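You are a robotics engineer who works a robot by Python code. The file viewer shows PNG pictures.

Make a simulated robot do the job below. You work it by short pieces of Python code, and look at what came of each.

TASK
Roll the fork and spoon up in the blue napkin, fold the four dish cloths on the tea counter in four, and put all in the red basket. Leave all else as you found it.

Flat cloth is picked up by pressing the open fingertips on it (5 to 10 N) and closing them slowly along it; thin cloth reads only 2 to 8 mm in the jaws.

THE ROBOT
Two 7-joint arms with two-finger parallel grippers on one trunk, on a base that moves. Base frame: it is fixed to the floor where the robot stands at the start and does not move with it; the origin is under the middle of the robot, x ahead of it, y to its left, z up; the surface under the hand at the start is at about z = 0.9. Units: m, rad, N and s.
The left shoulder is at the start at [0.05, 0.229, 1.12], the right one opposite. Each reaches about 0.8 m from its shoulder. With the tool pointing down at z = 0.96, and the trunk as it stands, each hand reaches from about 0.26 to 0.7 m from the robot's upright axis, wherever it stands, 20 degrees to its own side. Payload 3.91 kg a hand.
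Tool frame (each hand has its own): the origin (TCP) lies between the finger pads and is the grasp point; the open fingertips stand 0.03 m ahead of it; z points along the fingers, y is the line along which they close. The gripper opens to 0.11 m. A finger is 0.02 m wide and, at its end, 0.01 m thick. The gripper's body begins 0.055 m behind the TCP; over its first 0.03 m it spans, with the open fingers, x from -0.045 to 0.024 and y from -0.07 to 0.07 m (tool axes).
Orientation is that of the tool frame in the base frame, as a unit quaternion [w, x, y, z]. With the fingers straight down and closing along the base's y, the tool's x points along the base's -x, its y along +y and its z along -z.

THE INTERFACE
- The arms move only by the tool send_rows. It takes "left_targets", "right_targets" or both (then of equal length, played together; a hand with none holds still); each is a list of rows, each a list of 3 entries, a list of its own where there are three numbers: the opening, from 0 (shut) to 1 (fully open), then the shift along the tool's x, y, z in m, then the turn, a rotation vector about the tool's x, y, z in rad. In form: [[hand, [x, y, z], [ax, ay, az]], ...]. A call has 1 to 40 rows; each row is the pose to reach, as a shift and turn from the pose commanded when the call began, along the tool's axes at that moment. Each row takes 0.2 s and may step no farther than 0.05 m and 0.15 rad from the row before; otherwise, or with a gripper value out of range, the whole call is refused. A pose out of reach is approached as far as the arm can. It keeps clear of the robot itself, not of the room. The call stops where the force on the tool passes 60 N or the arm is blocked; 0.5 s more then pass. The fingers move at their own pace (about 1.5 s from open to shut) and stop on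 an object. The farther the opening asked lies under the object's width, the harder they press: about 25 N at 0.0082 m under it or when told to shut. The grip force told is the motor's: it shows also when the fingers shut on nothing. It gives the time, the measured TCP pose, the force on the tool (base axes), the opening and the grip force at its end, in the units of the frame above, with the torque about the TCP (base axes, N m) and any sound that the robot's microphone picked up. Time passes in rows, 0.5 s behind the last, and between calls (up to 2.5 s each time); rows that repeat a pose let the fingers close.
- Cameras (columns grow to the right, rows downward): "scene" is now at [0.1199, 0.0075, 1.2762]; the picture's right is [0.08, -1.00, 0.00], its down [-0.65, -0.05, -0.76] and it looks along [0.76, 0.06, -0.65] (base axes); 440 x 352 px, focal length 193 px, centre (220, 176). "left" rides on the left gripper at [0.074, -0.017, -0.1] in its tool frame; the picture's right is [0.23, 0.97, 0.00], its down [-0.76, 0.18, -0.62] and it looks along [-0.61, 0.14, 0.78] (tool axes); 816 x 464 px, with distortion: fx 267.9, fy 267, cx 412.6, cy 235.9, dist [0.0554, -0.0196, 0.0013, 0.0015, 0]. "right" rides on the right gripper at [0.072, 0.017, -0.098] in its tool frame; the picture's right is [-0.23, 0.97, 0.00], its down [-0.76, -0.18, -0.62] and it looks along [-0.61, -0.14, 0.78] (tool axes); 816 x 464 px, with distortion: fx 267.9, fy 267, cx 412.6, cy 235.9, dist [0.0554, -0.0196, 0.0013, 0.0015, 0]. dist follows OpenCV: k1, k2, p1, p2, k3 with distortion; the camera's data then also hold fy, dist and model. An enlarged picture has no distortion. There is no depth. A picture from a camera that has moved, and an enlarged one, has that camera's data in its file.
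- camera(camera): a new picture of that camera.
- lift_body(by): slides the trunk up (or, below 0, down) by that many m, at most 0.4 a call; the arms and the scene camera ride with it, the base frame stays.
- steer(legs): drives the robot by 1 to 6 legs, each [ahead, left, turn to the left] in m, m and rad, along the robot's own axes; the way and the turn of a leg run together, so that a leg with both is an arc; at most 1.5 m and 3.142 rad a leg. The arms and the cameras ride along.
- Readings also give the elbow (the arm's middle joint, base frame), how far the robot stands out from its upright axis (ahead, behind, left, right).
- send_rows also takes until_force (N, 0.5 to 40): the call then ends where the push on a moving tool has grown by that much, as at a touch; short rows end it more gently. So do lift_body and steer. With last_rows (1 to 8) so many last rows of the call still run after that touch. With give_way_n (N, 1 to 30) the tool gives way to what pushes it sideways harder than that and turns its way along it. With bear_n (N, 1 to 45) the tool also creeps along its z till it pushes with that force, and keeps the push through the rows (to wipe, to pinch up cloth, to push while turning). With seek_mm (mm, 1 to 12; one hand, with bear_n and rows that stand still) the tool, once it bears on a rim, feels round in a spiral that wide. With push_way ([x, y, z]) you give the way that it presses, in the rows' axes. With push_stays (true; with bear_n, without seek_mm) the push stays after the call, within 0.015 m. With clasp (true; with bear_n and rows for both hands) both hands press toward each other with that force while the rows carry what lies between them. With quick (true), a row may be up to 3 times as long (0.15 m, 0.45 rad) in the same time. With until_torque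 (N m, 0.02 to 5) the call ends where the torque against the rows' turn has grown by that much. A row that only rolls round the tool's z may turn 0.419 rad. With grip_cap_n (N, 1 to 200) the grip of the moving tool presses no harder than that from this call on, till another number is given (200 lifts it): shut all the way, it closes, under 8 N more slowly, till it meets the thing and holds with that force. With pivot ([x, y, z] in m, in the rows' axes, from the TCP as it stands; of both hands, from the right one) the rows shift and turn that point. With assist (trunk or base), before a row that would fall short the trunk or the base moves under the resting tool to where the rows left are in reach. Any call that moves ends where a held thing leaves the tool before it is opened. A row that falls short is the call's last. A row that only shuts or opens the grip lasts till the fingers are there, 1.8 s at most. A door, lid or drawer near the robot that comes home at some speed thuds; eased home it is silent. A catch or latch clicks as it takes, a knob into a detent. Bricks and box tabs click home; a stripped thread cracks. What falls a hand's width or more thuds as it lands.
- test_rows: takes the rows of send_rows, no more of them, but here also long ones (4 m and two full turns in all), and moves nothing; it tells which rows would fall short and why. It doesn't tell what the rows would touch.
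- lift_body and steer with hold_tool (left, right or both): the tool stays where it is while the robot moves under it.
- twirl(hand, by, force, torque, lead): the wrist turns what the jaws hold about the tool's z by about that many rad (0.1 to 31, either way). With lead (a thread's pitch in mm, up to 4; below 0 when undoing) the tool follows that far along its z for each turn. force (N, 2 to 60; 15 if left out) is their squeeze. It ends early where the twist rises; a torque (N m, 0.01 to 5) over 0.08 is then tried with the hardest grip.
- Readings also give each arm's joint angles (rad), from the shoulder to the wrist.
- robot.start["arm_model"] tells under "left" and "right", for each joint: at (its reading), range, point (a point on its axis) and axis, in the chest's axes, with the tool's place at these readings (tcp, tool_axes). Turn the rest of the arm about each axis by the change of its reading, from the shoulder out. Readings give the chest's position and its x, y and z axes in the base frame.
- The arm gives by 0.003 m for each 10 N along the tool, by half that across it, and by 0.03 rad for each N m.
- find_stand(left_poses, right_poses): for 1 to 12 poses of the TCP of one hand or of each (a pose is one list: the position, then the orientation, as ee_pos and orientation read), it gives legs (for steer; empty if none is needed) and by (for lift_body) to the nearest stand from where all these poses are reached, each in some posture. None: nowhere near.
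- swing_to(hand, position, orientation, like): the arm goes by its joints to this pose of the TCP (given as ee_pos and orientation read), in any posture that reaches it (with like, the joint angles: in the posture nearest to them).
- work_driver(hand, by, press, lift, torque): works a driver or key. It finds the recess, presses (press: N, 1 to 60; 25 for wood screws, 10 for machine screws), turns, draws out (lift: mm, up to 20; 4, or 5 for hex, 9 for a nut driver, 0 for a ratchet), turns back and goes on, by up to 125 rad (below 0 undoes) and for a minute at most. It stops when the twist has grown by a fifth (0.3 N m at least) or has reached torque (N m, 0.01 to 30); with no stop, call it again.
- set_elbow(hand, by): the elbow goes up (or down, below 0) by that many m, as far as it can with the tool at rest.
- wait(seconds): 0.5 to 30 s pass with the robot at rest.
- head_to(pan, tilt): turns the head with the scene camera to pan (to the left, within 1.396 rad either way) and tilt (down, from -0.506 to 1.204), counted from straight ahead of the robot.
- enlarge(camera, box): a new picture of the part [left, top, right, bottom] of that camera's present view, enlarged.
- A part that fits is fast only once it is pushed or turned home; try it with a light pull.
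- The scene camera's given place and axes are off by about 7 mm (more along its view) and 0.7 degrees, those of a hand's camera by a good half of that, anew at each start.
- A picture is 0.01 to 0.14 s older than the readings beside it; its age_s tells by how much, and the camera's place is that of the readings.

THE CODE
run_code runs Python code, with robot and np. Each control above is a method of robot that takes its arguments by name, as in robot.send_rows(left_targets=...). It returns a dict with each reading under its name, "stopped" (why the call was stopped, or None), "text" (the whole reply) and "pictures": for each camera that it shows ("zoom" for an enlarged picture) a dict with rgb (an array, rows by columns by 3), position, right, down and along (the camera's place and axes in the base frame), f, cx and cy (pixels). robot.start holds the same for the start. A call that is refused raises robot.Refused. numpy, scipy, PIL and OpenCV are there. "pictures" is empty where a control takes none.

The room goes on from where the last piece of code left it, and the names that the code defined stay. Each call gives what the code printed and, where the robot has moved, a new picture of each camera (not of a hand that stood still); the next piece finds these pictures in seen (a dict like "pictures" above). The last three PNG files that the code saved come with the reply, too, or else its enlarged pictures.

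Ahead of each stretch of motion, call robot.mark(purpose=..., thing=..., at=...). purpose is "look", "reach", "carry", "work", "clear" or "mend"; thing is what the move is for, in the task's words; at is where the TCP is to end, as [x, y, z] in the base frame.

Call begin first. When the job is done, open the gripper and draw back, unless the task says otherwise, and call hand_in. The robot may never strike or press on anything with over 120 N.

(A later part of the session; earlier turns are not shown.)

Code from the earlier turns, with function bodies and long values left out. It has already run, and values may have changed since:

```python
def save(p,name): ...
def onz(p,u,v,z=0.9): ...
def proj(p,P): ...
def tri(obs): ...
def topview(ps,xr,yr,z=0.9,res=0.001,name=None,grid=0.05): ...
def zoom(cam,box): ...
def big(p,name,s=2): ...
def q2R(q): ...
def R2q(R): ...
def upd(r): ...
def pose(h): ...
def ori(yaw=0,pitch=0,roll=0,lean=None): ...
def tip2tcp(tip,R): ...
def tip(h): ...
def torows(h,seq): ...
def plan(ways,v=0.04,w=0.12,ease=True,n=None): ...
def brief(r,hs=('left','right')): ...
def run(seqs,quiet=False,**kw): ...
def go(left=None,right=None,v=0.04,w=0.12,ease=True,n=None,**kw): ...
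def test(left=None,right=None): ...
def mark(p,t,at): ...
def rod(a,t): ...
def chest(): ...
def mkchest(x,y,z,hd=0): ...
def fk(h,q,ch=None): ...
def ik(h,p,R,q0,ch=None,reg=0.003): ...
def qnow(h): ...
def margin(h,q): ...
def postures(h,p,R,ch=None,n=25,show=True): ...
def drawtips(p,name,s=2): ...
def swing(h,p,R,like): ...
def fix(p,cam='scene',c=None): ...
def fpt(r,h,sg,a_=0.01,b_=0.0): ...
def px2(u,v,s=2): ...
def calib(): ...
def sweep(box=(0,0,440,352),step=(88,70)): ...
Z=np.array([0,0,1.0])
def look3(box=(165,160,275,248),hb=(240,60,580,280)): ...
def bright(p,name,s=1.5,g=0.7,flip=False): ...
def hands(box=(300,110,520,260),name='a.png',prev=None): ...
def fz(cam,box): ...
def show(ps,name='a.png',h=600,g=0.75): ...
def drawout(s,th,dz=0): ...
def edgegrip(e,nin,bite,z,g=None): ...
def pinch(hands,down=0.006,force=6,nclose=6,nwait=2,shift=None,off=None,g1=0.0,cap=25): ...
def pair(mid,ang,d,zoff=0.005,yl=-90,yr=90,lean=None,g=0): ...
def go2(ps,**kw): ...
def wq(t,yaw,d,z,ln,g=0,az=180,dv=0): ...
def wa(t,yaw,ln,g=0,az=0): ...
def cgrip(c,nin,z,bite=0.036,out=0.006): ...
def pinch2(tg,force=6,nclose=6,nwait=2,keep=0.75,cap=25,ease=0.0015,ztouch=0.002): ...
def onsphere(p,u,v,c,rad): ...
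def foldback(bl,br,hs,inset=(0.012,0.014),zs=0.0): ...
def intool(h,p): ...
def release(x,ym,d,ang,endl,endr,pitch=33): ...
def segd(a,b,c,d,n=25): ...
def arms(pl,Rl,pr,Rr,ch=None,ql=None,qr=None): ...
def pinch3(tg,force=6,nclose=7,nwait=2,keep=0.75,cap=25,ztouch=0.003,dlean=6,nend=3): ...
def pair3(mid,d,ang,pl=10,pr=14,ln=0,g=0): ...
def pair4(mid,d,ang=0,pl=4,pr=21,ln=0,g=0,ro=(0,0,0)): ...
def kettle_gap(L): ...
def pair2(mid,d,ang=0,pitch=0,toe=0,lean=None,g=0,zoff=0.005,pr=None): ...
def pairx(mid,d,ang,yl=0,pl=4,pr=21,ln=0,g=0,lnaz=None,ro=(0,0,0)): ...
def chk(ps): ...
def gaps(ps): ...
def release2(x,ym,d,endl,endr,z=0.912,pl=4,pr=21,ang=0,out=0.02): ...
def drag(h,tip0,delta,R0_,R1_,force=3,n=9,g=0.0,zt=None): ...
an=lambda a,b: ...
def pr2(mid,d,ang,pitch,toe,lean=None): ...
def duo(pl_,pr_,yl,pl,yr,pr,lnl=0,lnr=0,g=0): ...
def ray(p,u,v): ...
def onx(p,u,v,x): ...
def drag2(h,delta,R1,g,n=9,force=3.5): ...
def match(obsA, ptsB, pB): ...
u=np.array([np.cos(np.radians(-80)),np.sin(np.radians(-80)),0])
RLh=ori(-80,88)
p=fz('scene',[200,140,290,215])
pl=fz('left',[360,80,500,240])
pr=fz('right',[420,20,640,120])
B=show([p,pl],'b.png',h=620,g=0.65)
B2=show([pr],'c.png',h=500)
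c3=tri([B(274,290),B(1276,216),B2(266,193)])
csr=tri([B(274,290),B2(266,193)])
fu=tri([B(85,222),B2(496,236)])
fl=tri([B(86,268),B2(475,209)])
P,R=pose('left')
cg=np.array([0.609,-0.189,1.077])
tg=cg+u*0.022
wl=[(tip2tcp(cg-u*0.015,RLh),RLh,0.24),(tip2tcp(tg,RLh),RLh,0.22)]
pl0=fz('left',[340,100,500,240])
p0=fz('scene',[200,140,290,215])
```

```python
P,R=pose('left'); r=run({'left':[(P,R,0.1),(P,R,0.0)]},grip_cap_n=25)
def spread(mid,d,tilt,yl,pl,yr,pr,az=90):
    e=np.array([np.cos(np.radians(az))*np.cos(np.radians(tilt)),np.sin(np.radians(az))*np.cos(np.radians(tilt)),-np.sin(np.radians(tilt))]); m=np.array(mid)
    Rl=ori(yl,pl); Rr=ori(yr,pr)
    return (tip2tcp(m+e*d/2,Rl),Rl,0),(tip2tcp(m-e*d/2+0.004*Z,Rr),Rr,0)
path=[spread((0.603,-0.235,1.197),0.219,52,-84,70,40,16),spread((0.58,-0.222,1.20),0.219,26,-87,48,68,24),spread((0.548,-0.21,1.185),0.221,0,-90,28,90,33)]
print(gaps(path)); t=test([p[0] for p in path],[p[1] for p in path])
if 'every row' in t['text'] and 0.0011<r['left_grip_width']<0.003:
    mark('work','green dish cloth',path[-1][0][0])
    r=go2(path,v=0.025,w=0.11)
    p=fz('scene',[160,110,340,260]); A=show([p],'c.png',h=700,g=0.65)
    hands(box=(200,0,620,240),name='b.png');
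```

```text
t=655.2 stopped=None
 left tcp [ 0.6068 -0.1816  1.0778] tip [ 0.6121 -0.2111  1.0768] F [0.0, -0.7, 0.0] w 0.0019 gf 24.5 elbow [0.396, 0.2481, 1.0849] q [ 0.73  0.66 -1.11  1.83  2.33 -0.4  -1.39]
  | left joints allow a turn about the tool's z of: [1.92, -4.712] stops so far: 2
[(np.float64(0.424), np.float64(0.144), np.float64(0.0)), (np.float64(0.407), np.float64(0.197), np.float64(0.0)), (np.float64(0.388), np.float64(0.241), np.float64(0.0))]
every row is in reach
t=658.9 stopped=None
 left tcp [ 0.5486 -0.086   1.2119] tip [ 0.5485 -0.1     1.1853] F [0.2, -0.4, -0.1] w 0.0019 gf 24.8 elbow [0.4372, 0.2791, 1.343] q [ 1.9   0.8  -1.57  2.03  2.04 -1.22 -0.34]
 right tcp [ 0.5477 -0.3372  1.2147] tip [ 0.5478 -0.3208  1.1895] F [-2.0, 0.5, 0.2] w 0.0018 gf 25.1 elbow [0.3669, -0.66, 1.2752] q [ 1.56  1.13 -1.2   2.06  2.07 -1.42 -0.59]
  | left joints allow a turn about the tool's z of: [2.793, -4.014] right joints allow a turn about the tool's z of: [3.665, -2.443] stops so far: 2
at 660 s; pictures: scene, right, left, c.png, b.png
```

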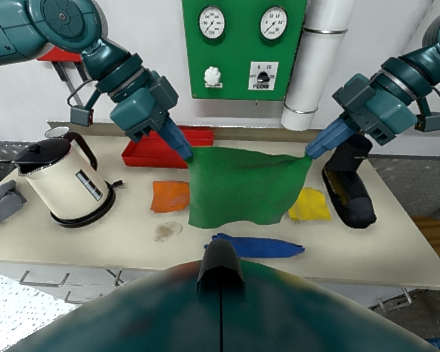

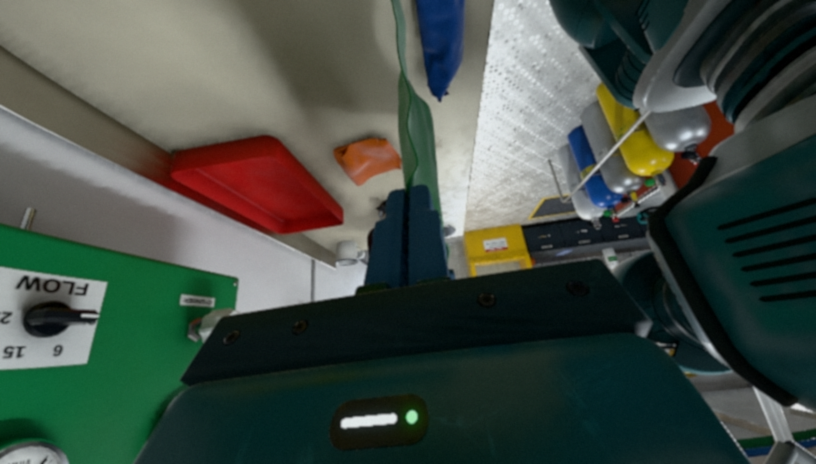

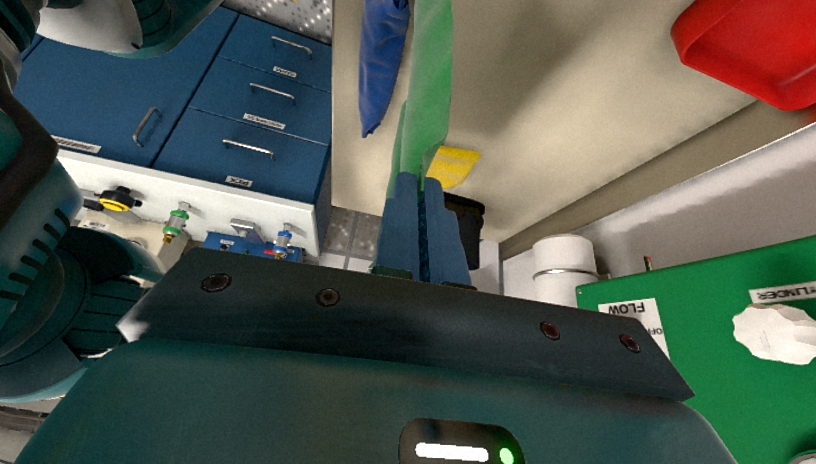

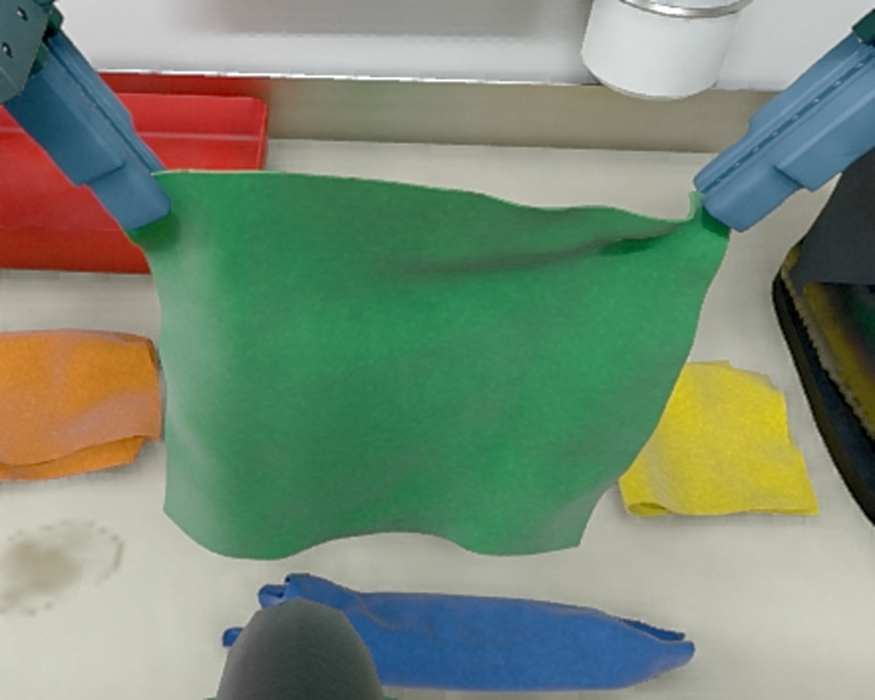

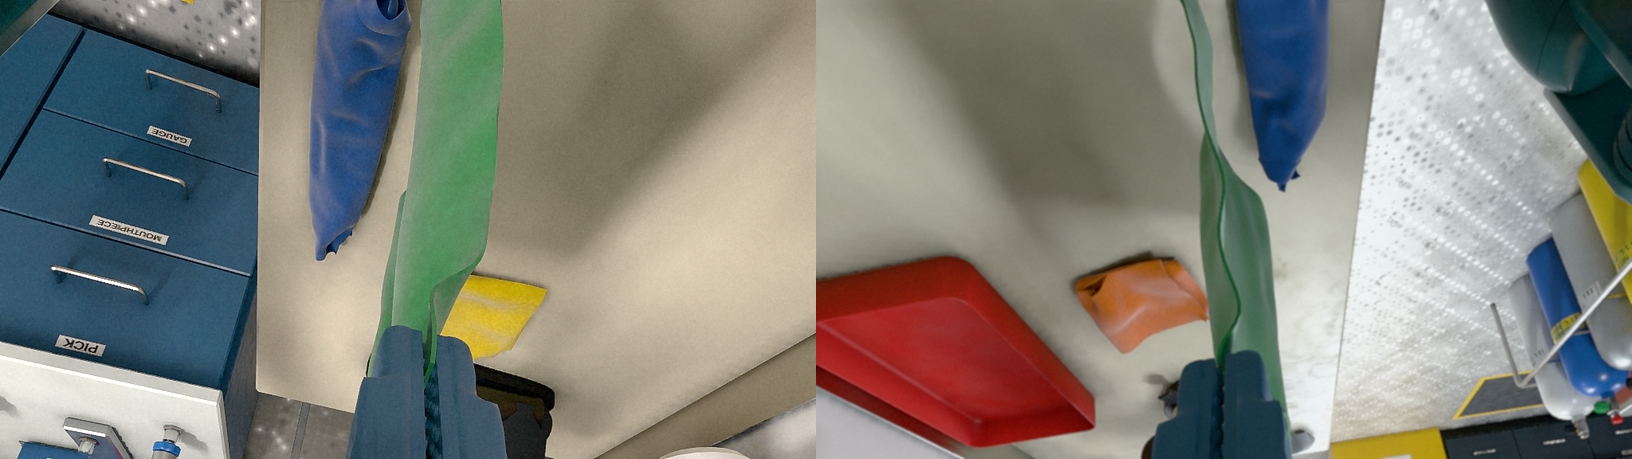

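```python
def pairg(x,z,d,ln,ym=-0.21,ang=0,pl=20,pr=34,dzl=-0.008,g=0):
    v=np.array([-np.sin(np.radians(ang)),np.cos(np.radians(ang)),0]); m=np.array([x,ym,z])
    Rl=ori(-90+ang,pl,lean=(0,ln)); Rr=ori(90+ang,pr,lean=(0,ln))
    return (tip2tcp(m+v*d/2+dzl*Z,Rl),Rl,g),(tip2tcp(m-v*d/2+0.005*Z,Rr),Rr,g)
P=pairg(0.54,1.18,0.229,0)
r=go2([P],v=0.006,w=0.05)
p=fz('scene',[160,110,340,260]); A=show([p],'c.png',h=700,g=0.65)
hands(box=(200,0,620,240),name='b.png');
```

```text
t=662.3 stopped=None
 left tcp [ 0.5398 -0.0851  1.2001] tip [ 0.5399 -0.0954  1.1719] F [0.2, -0.5, 0.2] w 0.0019 gf 24.7 elbow [0.4451, 0.265, 1.3589] q [ 1.96  0.74 -1.63  2.05  2.   -1.28 -0.28]
 right tcp [ 0.5405 -0.3407  1.2095] tip [ 0.5407 -0.3239  1.1846] F [-2.0, 0.4, 0.2] w 0.0018 gf 24.8 elbow [0.3561, -0.6661, 1.2722] q [ 1.54  1.18 -1.19  2.09  2.08 -1.39 -0.6 ]
  | left joints allow a turn about the tool's z of: [2.793, -3.84] right joints allow a turn about the tool's z of: [3.665, -2.443] stops so far: 2
at 663 s; pictures: scene, right, left, c.png, b.png
```

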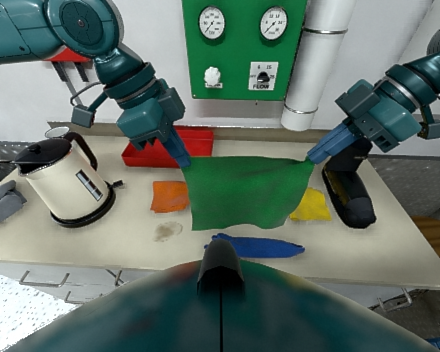

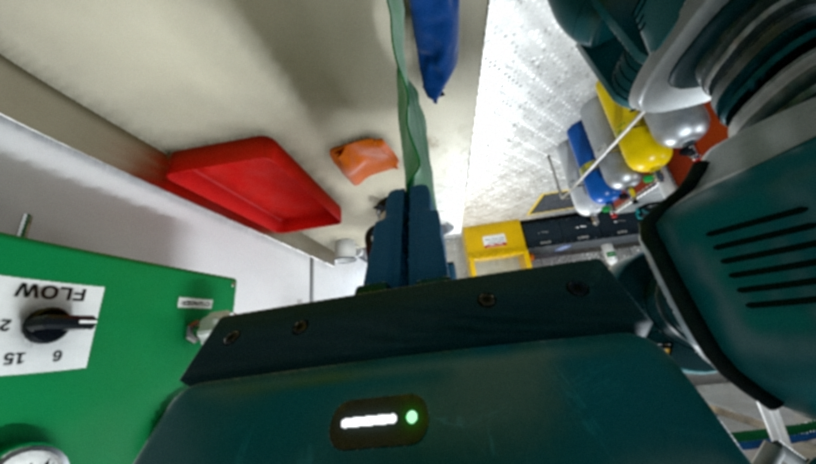

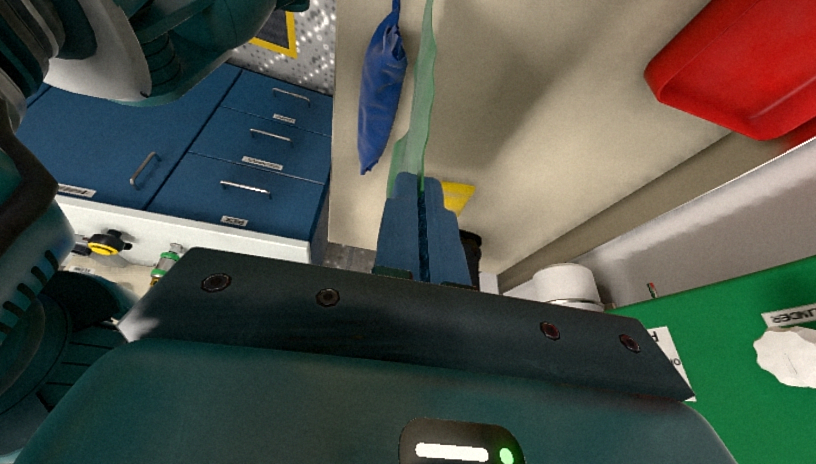

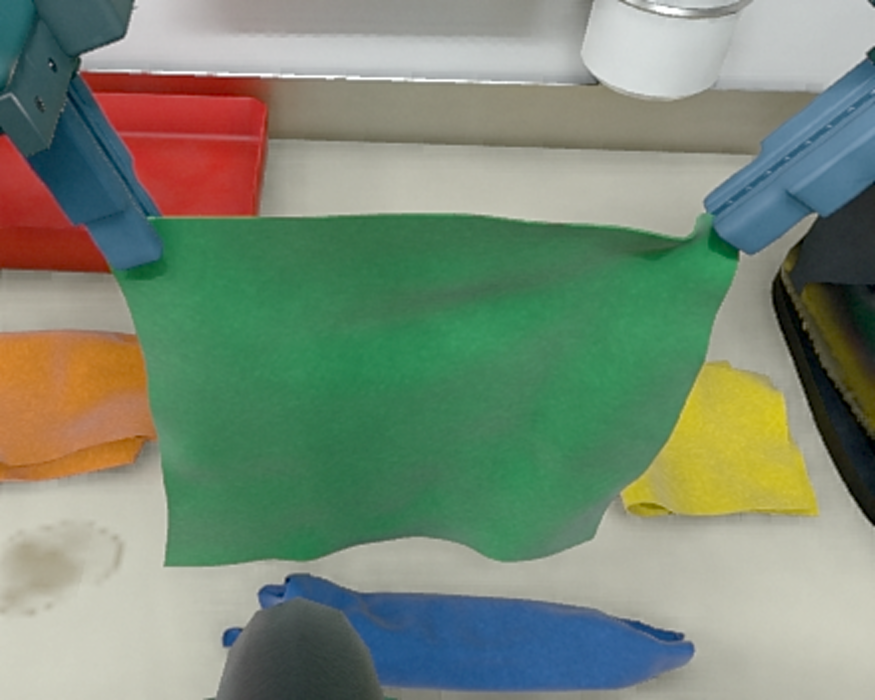

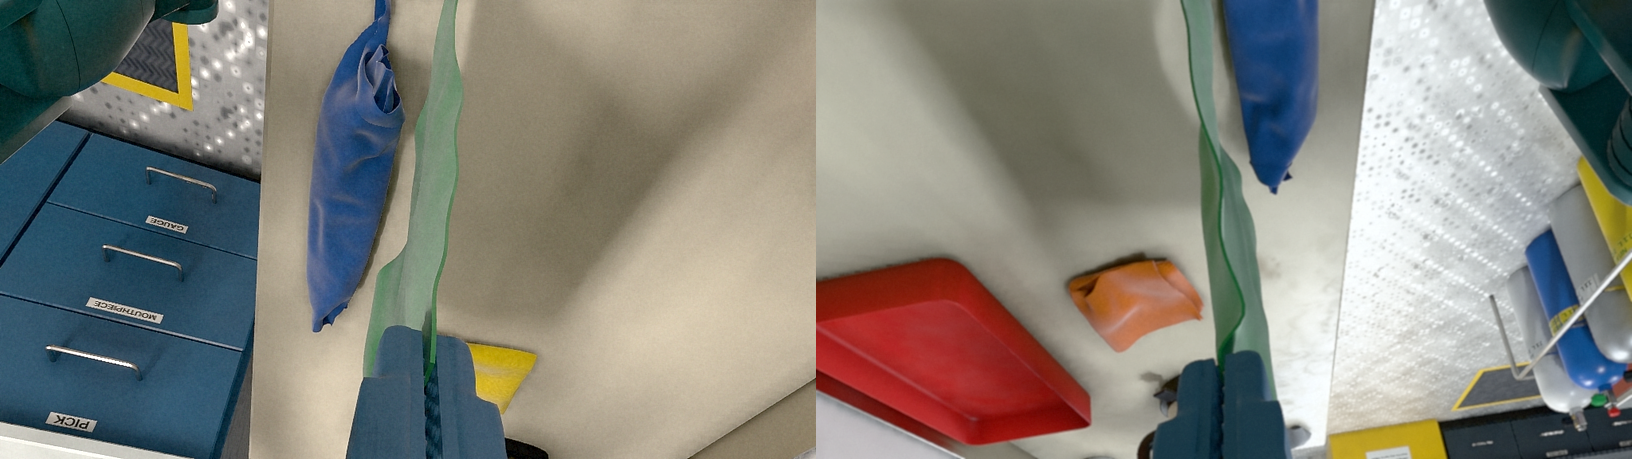

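```python
d=0.232
wp=[(0.548,1.157,0),(0.612,1.131,2),(0.672,1.083,8),(0.718,1.032,13),(0.757,0.985,19),(0.759,0.967,22),(0.705,0.964,25),(0.65,0.953,27)]
path=[pairg(x,z,d,l) for x,z,l in wp]
print(gaps(path)); t=test([p[0] for p in path],[p[1] for p in path])
if 'every row' in t['text']:
    mark('work','green dish cloth',path[-1][0][0])
    r=go2(path,v=[0.02,0.03,0.028,0.025,0.025,0.025,0.025,0.025])
    p=fz('scene',[170,130,330,250]); A=show([p],'c.png',h=750,g=0.65)
    hands(box=(150,40,670,300),name='b.png');
```

```text
[(np.float64(0.381), np.float64(0.263), np.float64(0.0)), (np.float64(0.381), np.float64(0.239), np.float64(0.0)), (np.float64(0.381), np.float64(0.209), np.float64(0.0)), (np.float64(0.381), np.float64(0.18), np.float64(0.0)), (np.float64(0.381), np.float64(0.157), np.float64(0.0)), (np.float64(0.381), np.float64(0.15), np.float64(0.0)), (np.float64(0.381), np.float64(0.15), np.float64(0.0)), (np.float64(0.381), np.float64(0.152), np.float64(0.0))]
every row is in reach
t=667.0 stopped=None
 left tcp [ 0.6367 -0.0838  0.9704] tip [ 0.6494 -0.0942  0.9453] F [-0.1, -1.7, 0.0] w 0.0019 gf 24.4 elbow [0.4719, 0.2489, 1.2379] q [ 1.48  0.67 -1.93  1.95  0.86 -0.8  -0.05]
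 right tcp [ 0.6383 -0.3413  0.981 ] tip [ 0.6493 -0.3244  0.9588] F [-1.1, 2.7, 0.5] w 0.0018 gf 25.0 elbow [0.359, -0.653, 1.189] q [ 1.04  1.09 -1.41  1.92  1.41 -0.64 -0.98]
  | left joints allow a turn about the tool's z of: [3.665, -4.189] right joints allow a turn about the tool's z of: [4.014, -1.92] stops so far: 2
at 667 s; pictures: scene, right, left, c.png, b.png
```

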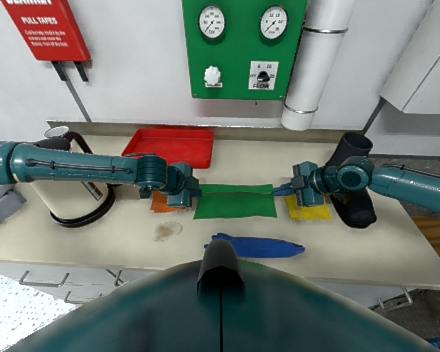

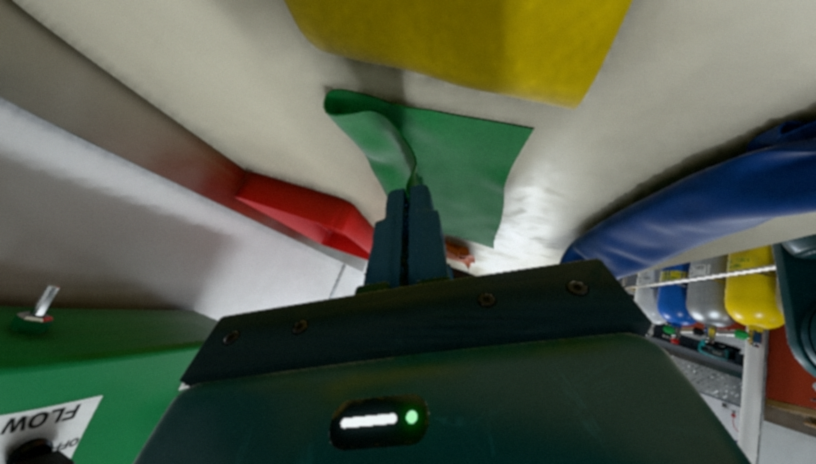

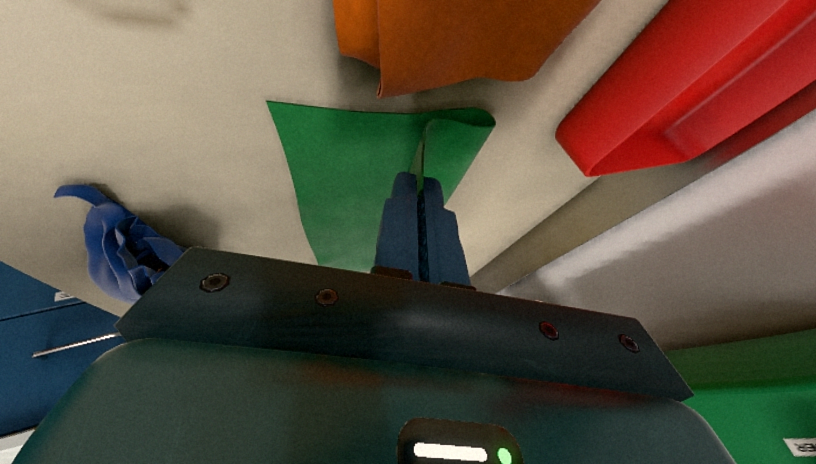

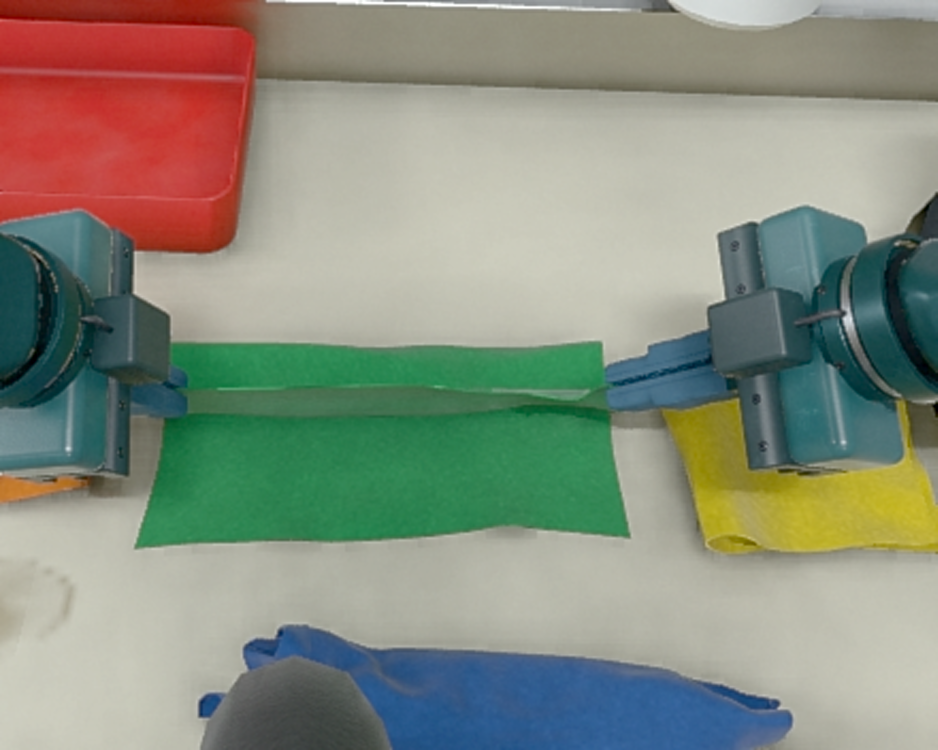

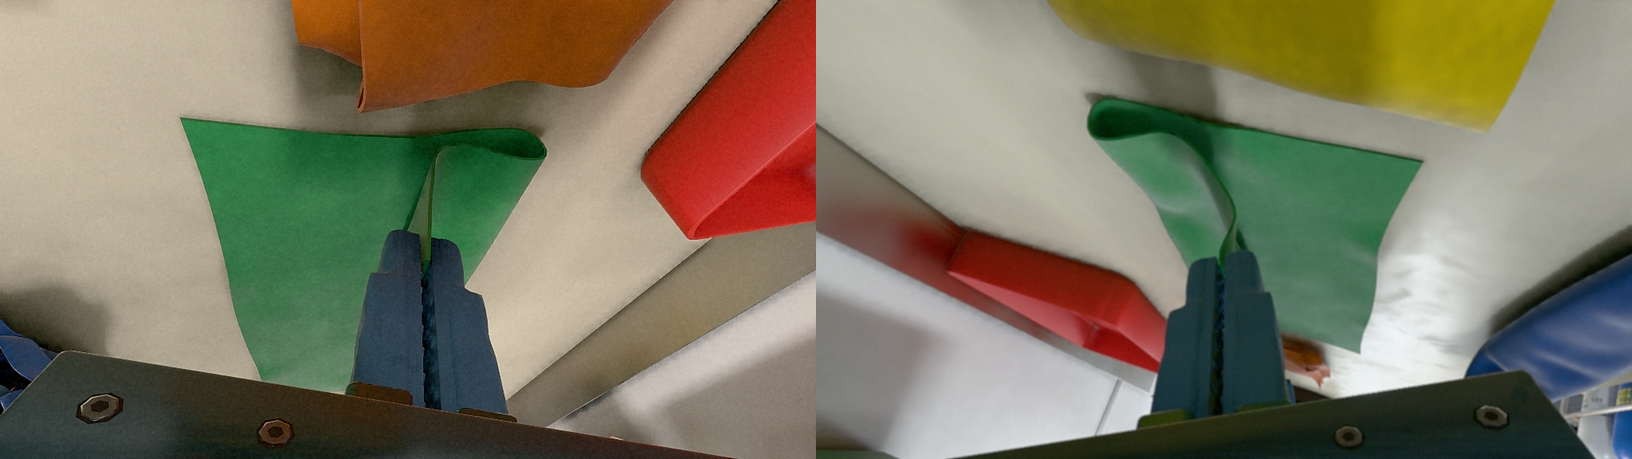

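```python
pl=fix(robot.camera(camera='left')['pictures']['left'],'left'); pr=fix(robot.camera(camera='right')['pictures']['right'],'right')
print('L',onz(pl,266,100,0.895),onz(*A(135,548),0.895))
print('R',onz(pr,534,128,0.900),onz(*A(630,538),0.895))
for h in ('left','right'):
    P,R=pose(h); print(h,'cam',P+R.apply([0.074,-0.017 if h=='left' else 0.017,-0.1]))
```

```text
L [ 0.5876996  -0.07322205  0.895     ] [ 0.58923975 -0.07648854  0.895     ]
R [ 0.59877133 -0.3245527   0.9       ] [ 0.59576843 -0.33579766  0.895     ]
left cam [0.59051422 0.02012721 1.02360723]
right cam [ 0.60507785 -0.45876223  1.0103924 ]
at 667 s; pictures: none, as the robot has not moved
```

```python
ym=-0.2025; d=0.231
path=[pairg(0.625,0.932,d,29,ym=ym-0.002,dzl=-0.006),pairg(0.610,0.911,d,31,ym=ym,dzl=-0.003,pr=33)]
mark('work','green dish cloth',path[-1][0][0])
r=go2(path,v=[0.02,0.012])
p=fz('scene',[170,130,330,250]); A=show([p],'c.png',h=750,g=0.65)
hands(box=(260,90,560,270),name='b.png');
```

```text
t=668.7 stopped=None
 left tcp [ 0.5956 -0.076   0.9319] tip [ 0.6101 -0.0863  0.9078] F [0.3, -2.6, 1.3] w 0.0019 gf 25.2 elbow [0.455, 0.2621, 1.202] q [ 1.32  0.72 -1.95  2.06  0.49 -0.85  0.13]
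 right tcp [ 0.5979 -0.3343  0.9362] tip [ 0.611  -0.318   0.9147] F [-1.1, 3.6, 0.8] w 0.0018 gf 25.3 elbow [0.3369, -0.6582, 1.1731] q [ 0.86  1.12 -1.43  2.02  0.99 -0.49 -0.73]
  | left joints allow a turn about the tool's z of: [3.84, -4.363] right joints allow a turn about the tool's z of: [4.712, -3.84] stops so far: 2
at 669 s; pictures: scene, right, left, c.png, b.png
```

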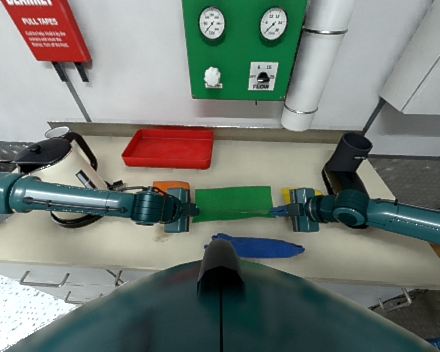

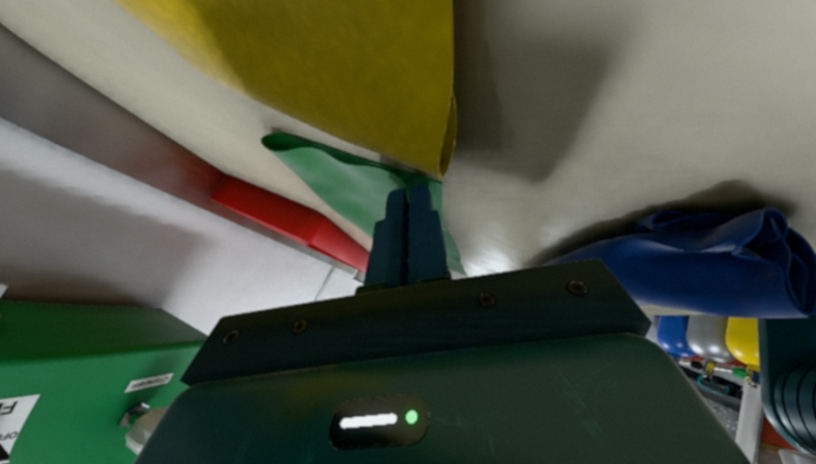

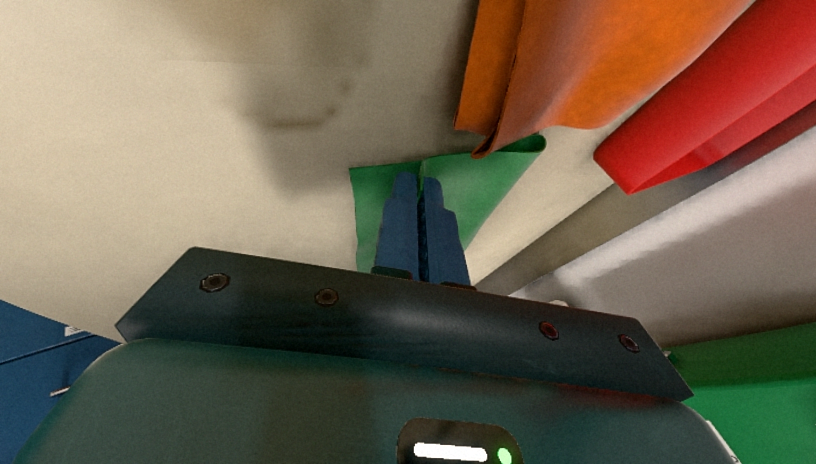

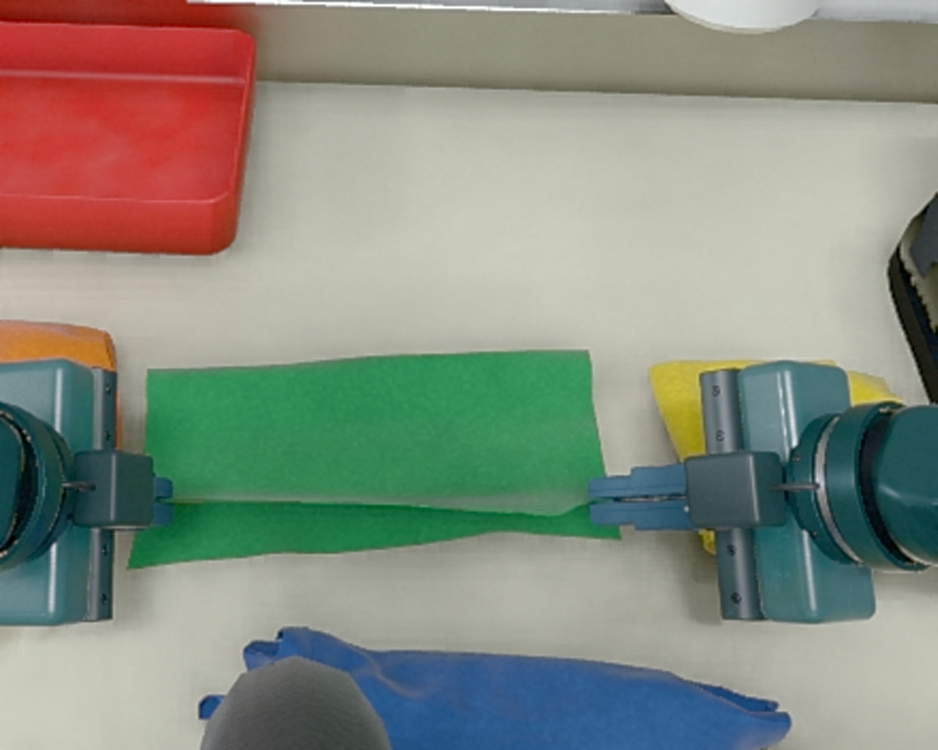

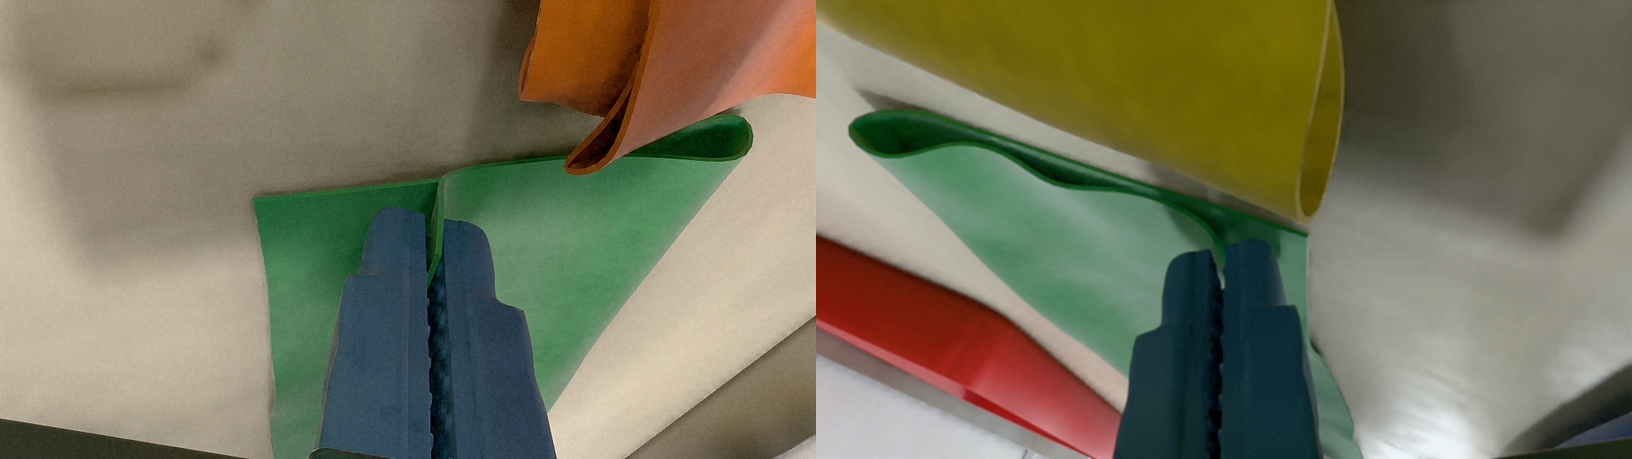

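```python
cL=onz(*A(128,569),0.895); cR=onz(*A(622,539),0.895); print(cL,cR)
P1=pairg(0.609,0.917,0.229,31,ym=ym+0.002,ang=1.0,dzl=0.022,pr=33); P2=pairg(0.605,0.912,0.230,31,ym=ym+0.003,ang=2.6,dzl=0.0,pr=33)
r=go2([P1,P2],v=[0.012,0.012])
p=fz('scene',[170,130,330,250]); A=show([p],'c.png',h=750,g=0.65)
hands(box=(260,90,560,270),name='b.png');
```

```text
[ 0.57820212 -0.07380106  0.895     ] [ 0.59641436 -0.33222147  0.895     ]
t=670.3 stopped=None
 left tcp [ 0.5847 -0.0745  0.9354] tip [ 0.5995 -0.0845  0.9113] F [0.2, -1.5, 0.2] w 0.0019 gf 25.4 elbow [0.4499, 0.2671, 1.197] q [ 1.29  0.74 -1.93  2.1   0.46 -0.9   0.18]
 right tcp [ 0.5975 -0.3306  0.9396] tip [ 0.6099 -0.3144  0.9176] F [-1.0, 2.4, 0.9] w 0.0018 gf 25.1 elbow [0.341, -0.6562, 1.1749] q [ 0.89  1.12 -1.44  2.02  1.03 -0.52 -0.78]
  | left joints allow a turn about the tool's z of: [3.84, -4.189] right joints allow a turn about the tool's z of: [4.712, -3.665] stops so far: 2
at 670 s; pictures: scene, right, left, c.png, b.png
```

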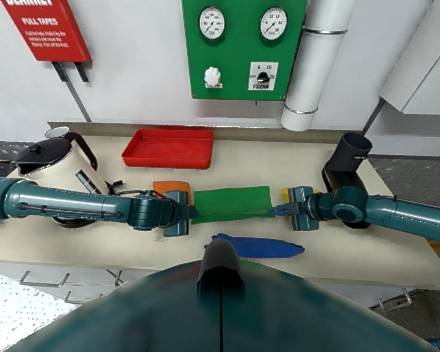

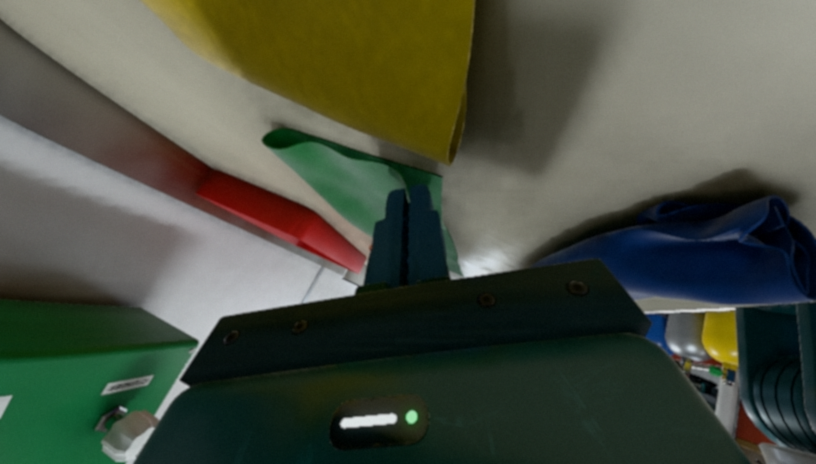

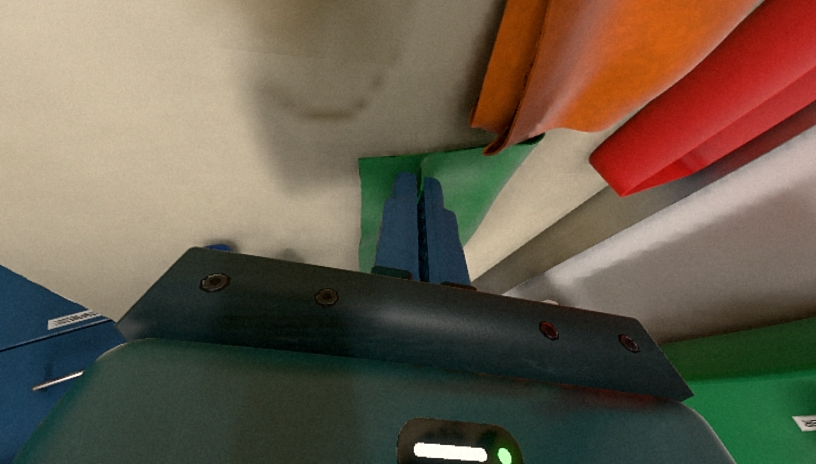

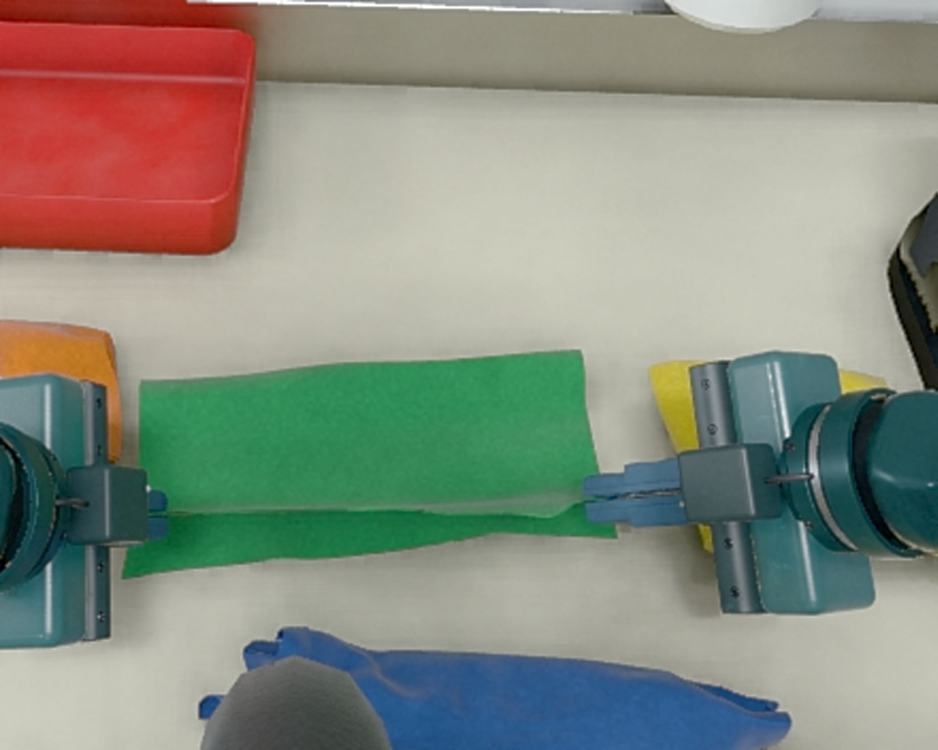

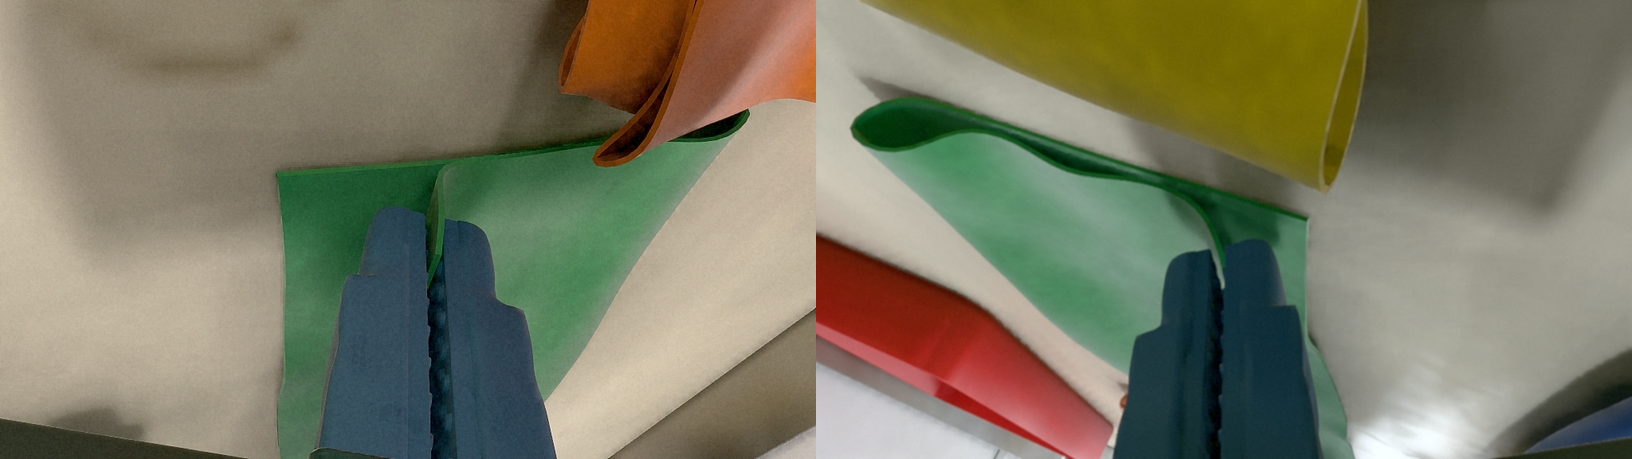

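```python
ym2=ym+0.003; an_=2.6
a=pairg(0.605,0.911,0.228,31,ym=ym2,ang=an_,dzl=0.0,pr=33,g=0.0)
b=pairg(0.605,0.911,0.228,31,ym=ym2,ang=an_,dzl=0.0,pr=33,g=0.13)
c=pairg(0.587,0.913,0.232,30,ym=ym2,ang=an_+0.8,dzl=0.0,pr=32,g=0.16)
e=pairg(0.575,0.937,0.255,26,ym=ym2,ang=an_,dzl=0.0,pl=17,pr=28,g=0.25)
Rl=ori(-50,12,lean=(0,12)); Rr=ori(112,15,lean=(0,12))
f=((tip2tcp((0.565,-0.07,0.965),Rl),Rl,0.38),(tip2tcp((0.65,-0.28,0.99),Rr),Rr,0.33))
seq=plan({'left':[c[0],e[0],f[0]],'right':[c[1],e[1],f[1]]},v=[0.008,0.02,0.035],w=0.14)
for i,h in enumerate(('left','right')): seq[h]=[a[i],b[i],b[i]]+[(p,R,max(g,0.13)) for p,R,g in seq[h][1:]]
mark('clear','green dish cloth',f[0][0])
r=run(seq)
p=fz('scene',[170,130,330,250]); A=show([p],'c.png',h=750,g=0.65)
pl=fz('left',[260,60,600,280]); B=show([pl],'b.png',h=700,g=0.65)
```

```text
t=673.4 stopped=None
 left tcp [ 0.5552 -0.0652  0.9934] tip [ 0.5653 -0.07    0.9656] F [0.1, -0.2, 0.2] w 0.0402 gf 0.0 elbow [0.4599, 0.2611, 1.2169] q [ 1.37  0.72 -1.73  2.22  0.92 -1.26  0.72]
 right tcp [ 0.6463 -0.2874  1.0188] tip [ 0.6494 -0.2802  0.9898] F [-0.2, 0.7, 0.6] w 0.0352 gf 0.0 elbow [0.4551, -0.5801, 1.208] q [ 1.3   0.73 -1.44  1.77  1.41 -1.3  -0.96]
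  | left joints allow a turn about the tool's z of: [4.363, -3.491] right joints allow a turn about the tool's z of: [4.014, -1.92] stops so far: 2
at 673 s; pictures: scene, right, left, c.png, b.png
```

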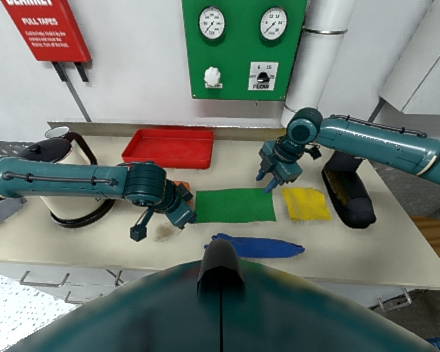

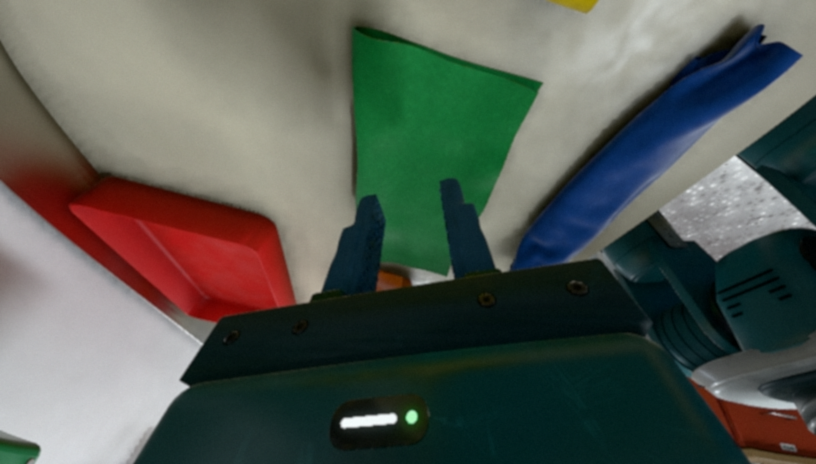

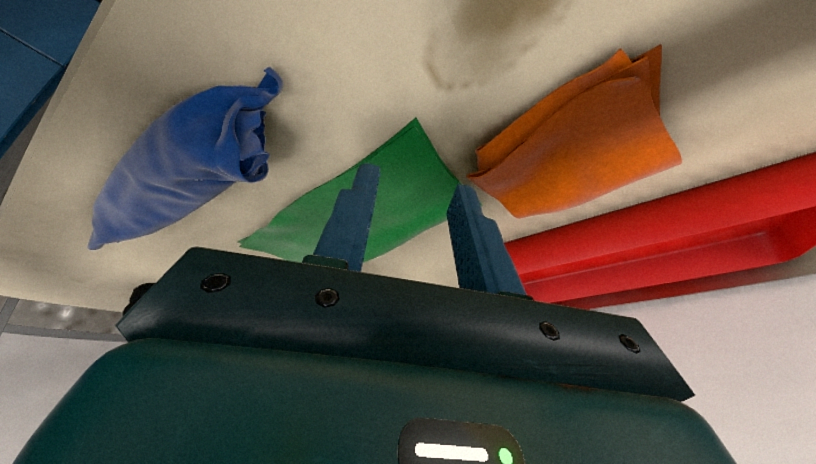

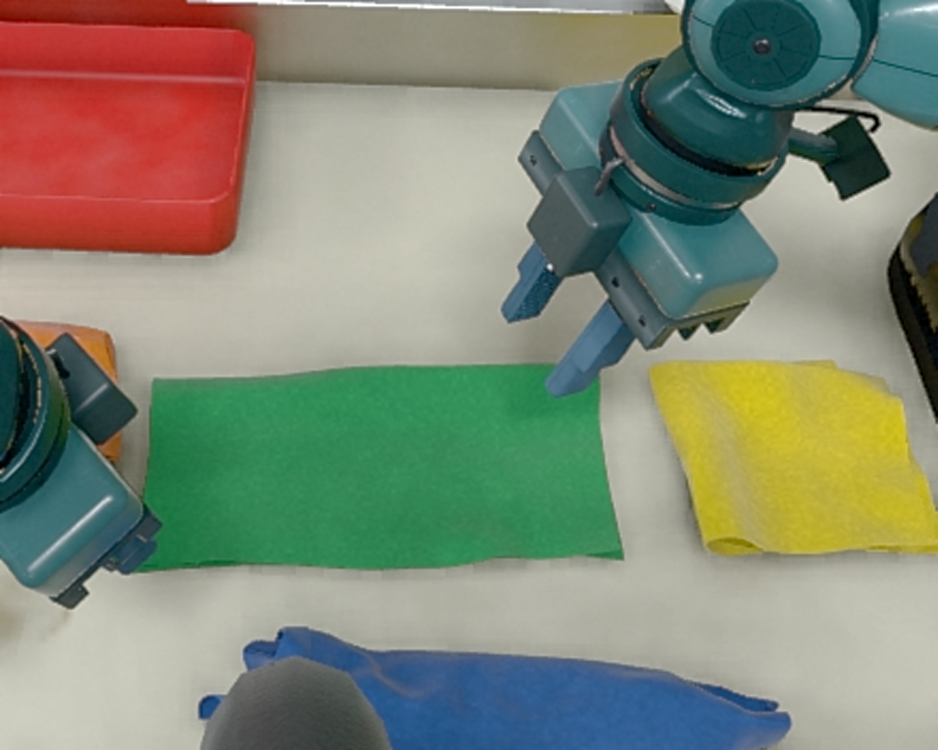

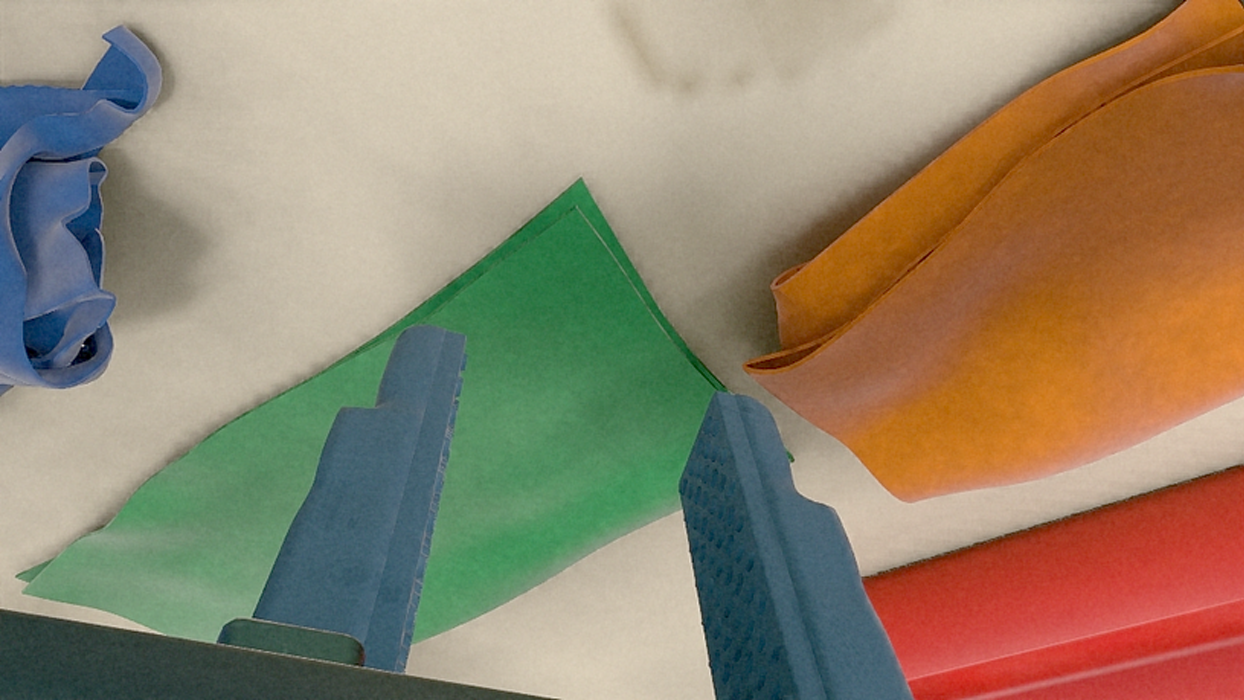

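```python
cb=onz(*B(581,178),0.895); ct=onz(*B(576,205),0.898); cs=tri([B(793,461),A(153,379)])
print(cb,ct,cs)
print('orange near right',tri([B(744,367),A(123,458)]),'far right',tri([B(905,500),A(110,335)]), onz(*A(114,360),0.90))
pr=fix(robot.camera(camera='right')['pictures']['right'],'right'); print(onz(pr,542,83,0.902),onz(pr,355,27,0.908))
```

```text
[ 0.57430116 -0.06888136  0.895     ] [ 0.57715207 -0.07265693  0.898     ] (array([ 0.70018989, -0.07636504,  0.90013448]), [np.float64(0.0006396172540817495), np.float64(0.0006396172540817789)])
orange near right (array([ 0.64030414, -0.06550876,  0.90637859]), [np.float64(0.0010316483360131572), np.float64(0.0010316483360133823)]) far right (array([ 0.71904919, -0.05073776,  0.91788809]), [np.float64(0.0010151303517465127), np.float64(0.0010151303517463733)]) [ 0.71407972 -0.05238998  0.9       ]
[ 0.58522976 -0.3221497   0.902     ] [ 0.70314696 -0.32877246  0.908     ]
at 673 s; pictures: none, as the robot has not moved
```

```python
tL,gL,nL=cgrip(cb,-48,0.8945,bite=0.036,out=0.006); RL=ori(42,2,lean=(-48,4))
Rm=ori(2,6,lean=(-20,7)); 
wl=[(tip2tcp(tL+[-0.008,0.005,0.045],Rm),Rm,gL),(tip2tcp(tL+0.013*Z,RL),RL,gL)]
Rm2=ori(125,11,lean=(0,10)); RRw=ori(135,8,lean=(0,8))
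wr=[(tip2tcp((0.68,-0.25,0.985),Rm2),Rm2,0.33),(tip2tcp((0.70,-0.215,0.975),RRw),RRw,0.33)]
print(gaps(list(zip(wl,wr))))
mark('reach','green dish cloth',wl[-1][0])
r=go(wl,wr,v=0.02,w=0.14)
pl=fz('left',[300,110,520,260]); B=show([pl],'b.png',h=600,g=0.65)
print(tL)
```

```text
[(np.float64(0.248), np.float64(0.141), np.float64(0.0)), (np.float64(0.201), np.float64(0.135), np.float64(0.0))]
t=676.3 stopped=None
 left tcp [ 0.582  -0.0798  0.9371] tip [ 0.5842 -0.0807  0.9072] F [0.0, -0.2, 0.4] w 0.0402 gf 0.2 elbow [0.4681, 0.209, 1.1441] q [ 1.1   0.52 -1.47  1.83  1.08 -1.49  2.04]
 right tcp [ 0.6988 -0.2187  1.0046] tip [ 0.6999 -0.2156  0.9748] F [-0.1, 0.5, 0.6] w 0.0352 gf 0.2 elbow [0.5098, -0.4779, 1.2099] q [ 1.37  0.36 -1.5   1.35  1.41 -1.42 -1.38]
  | left joints allow a turn about the tool's z of: [5.236, -1.571] right joints allow a turn about the tool's z of: [4.363, -1.571] stops so far: 2
[ 0.58433812 -0.08002853  0.8945    ]
at 676 s; pictures: scene, right, left, b.png
```

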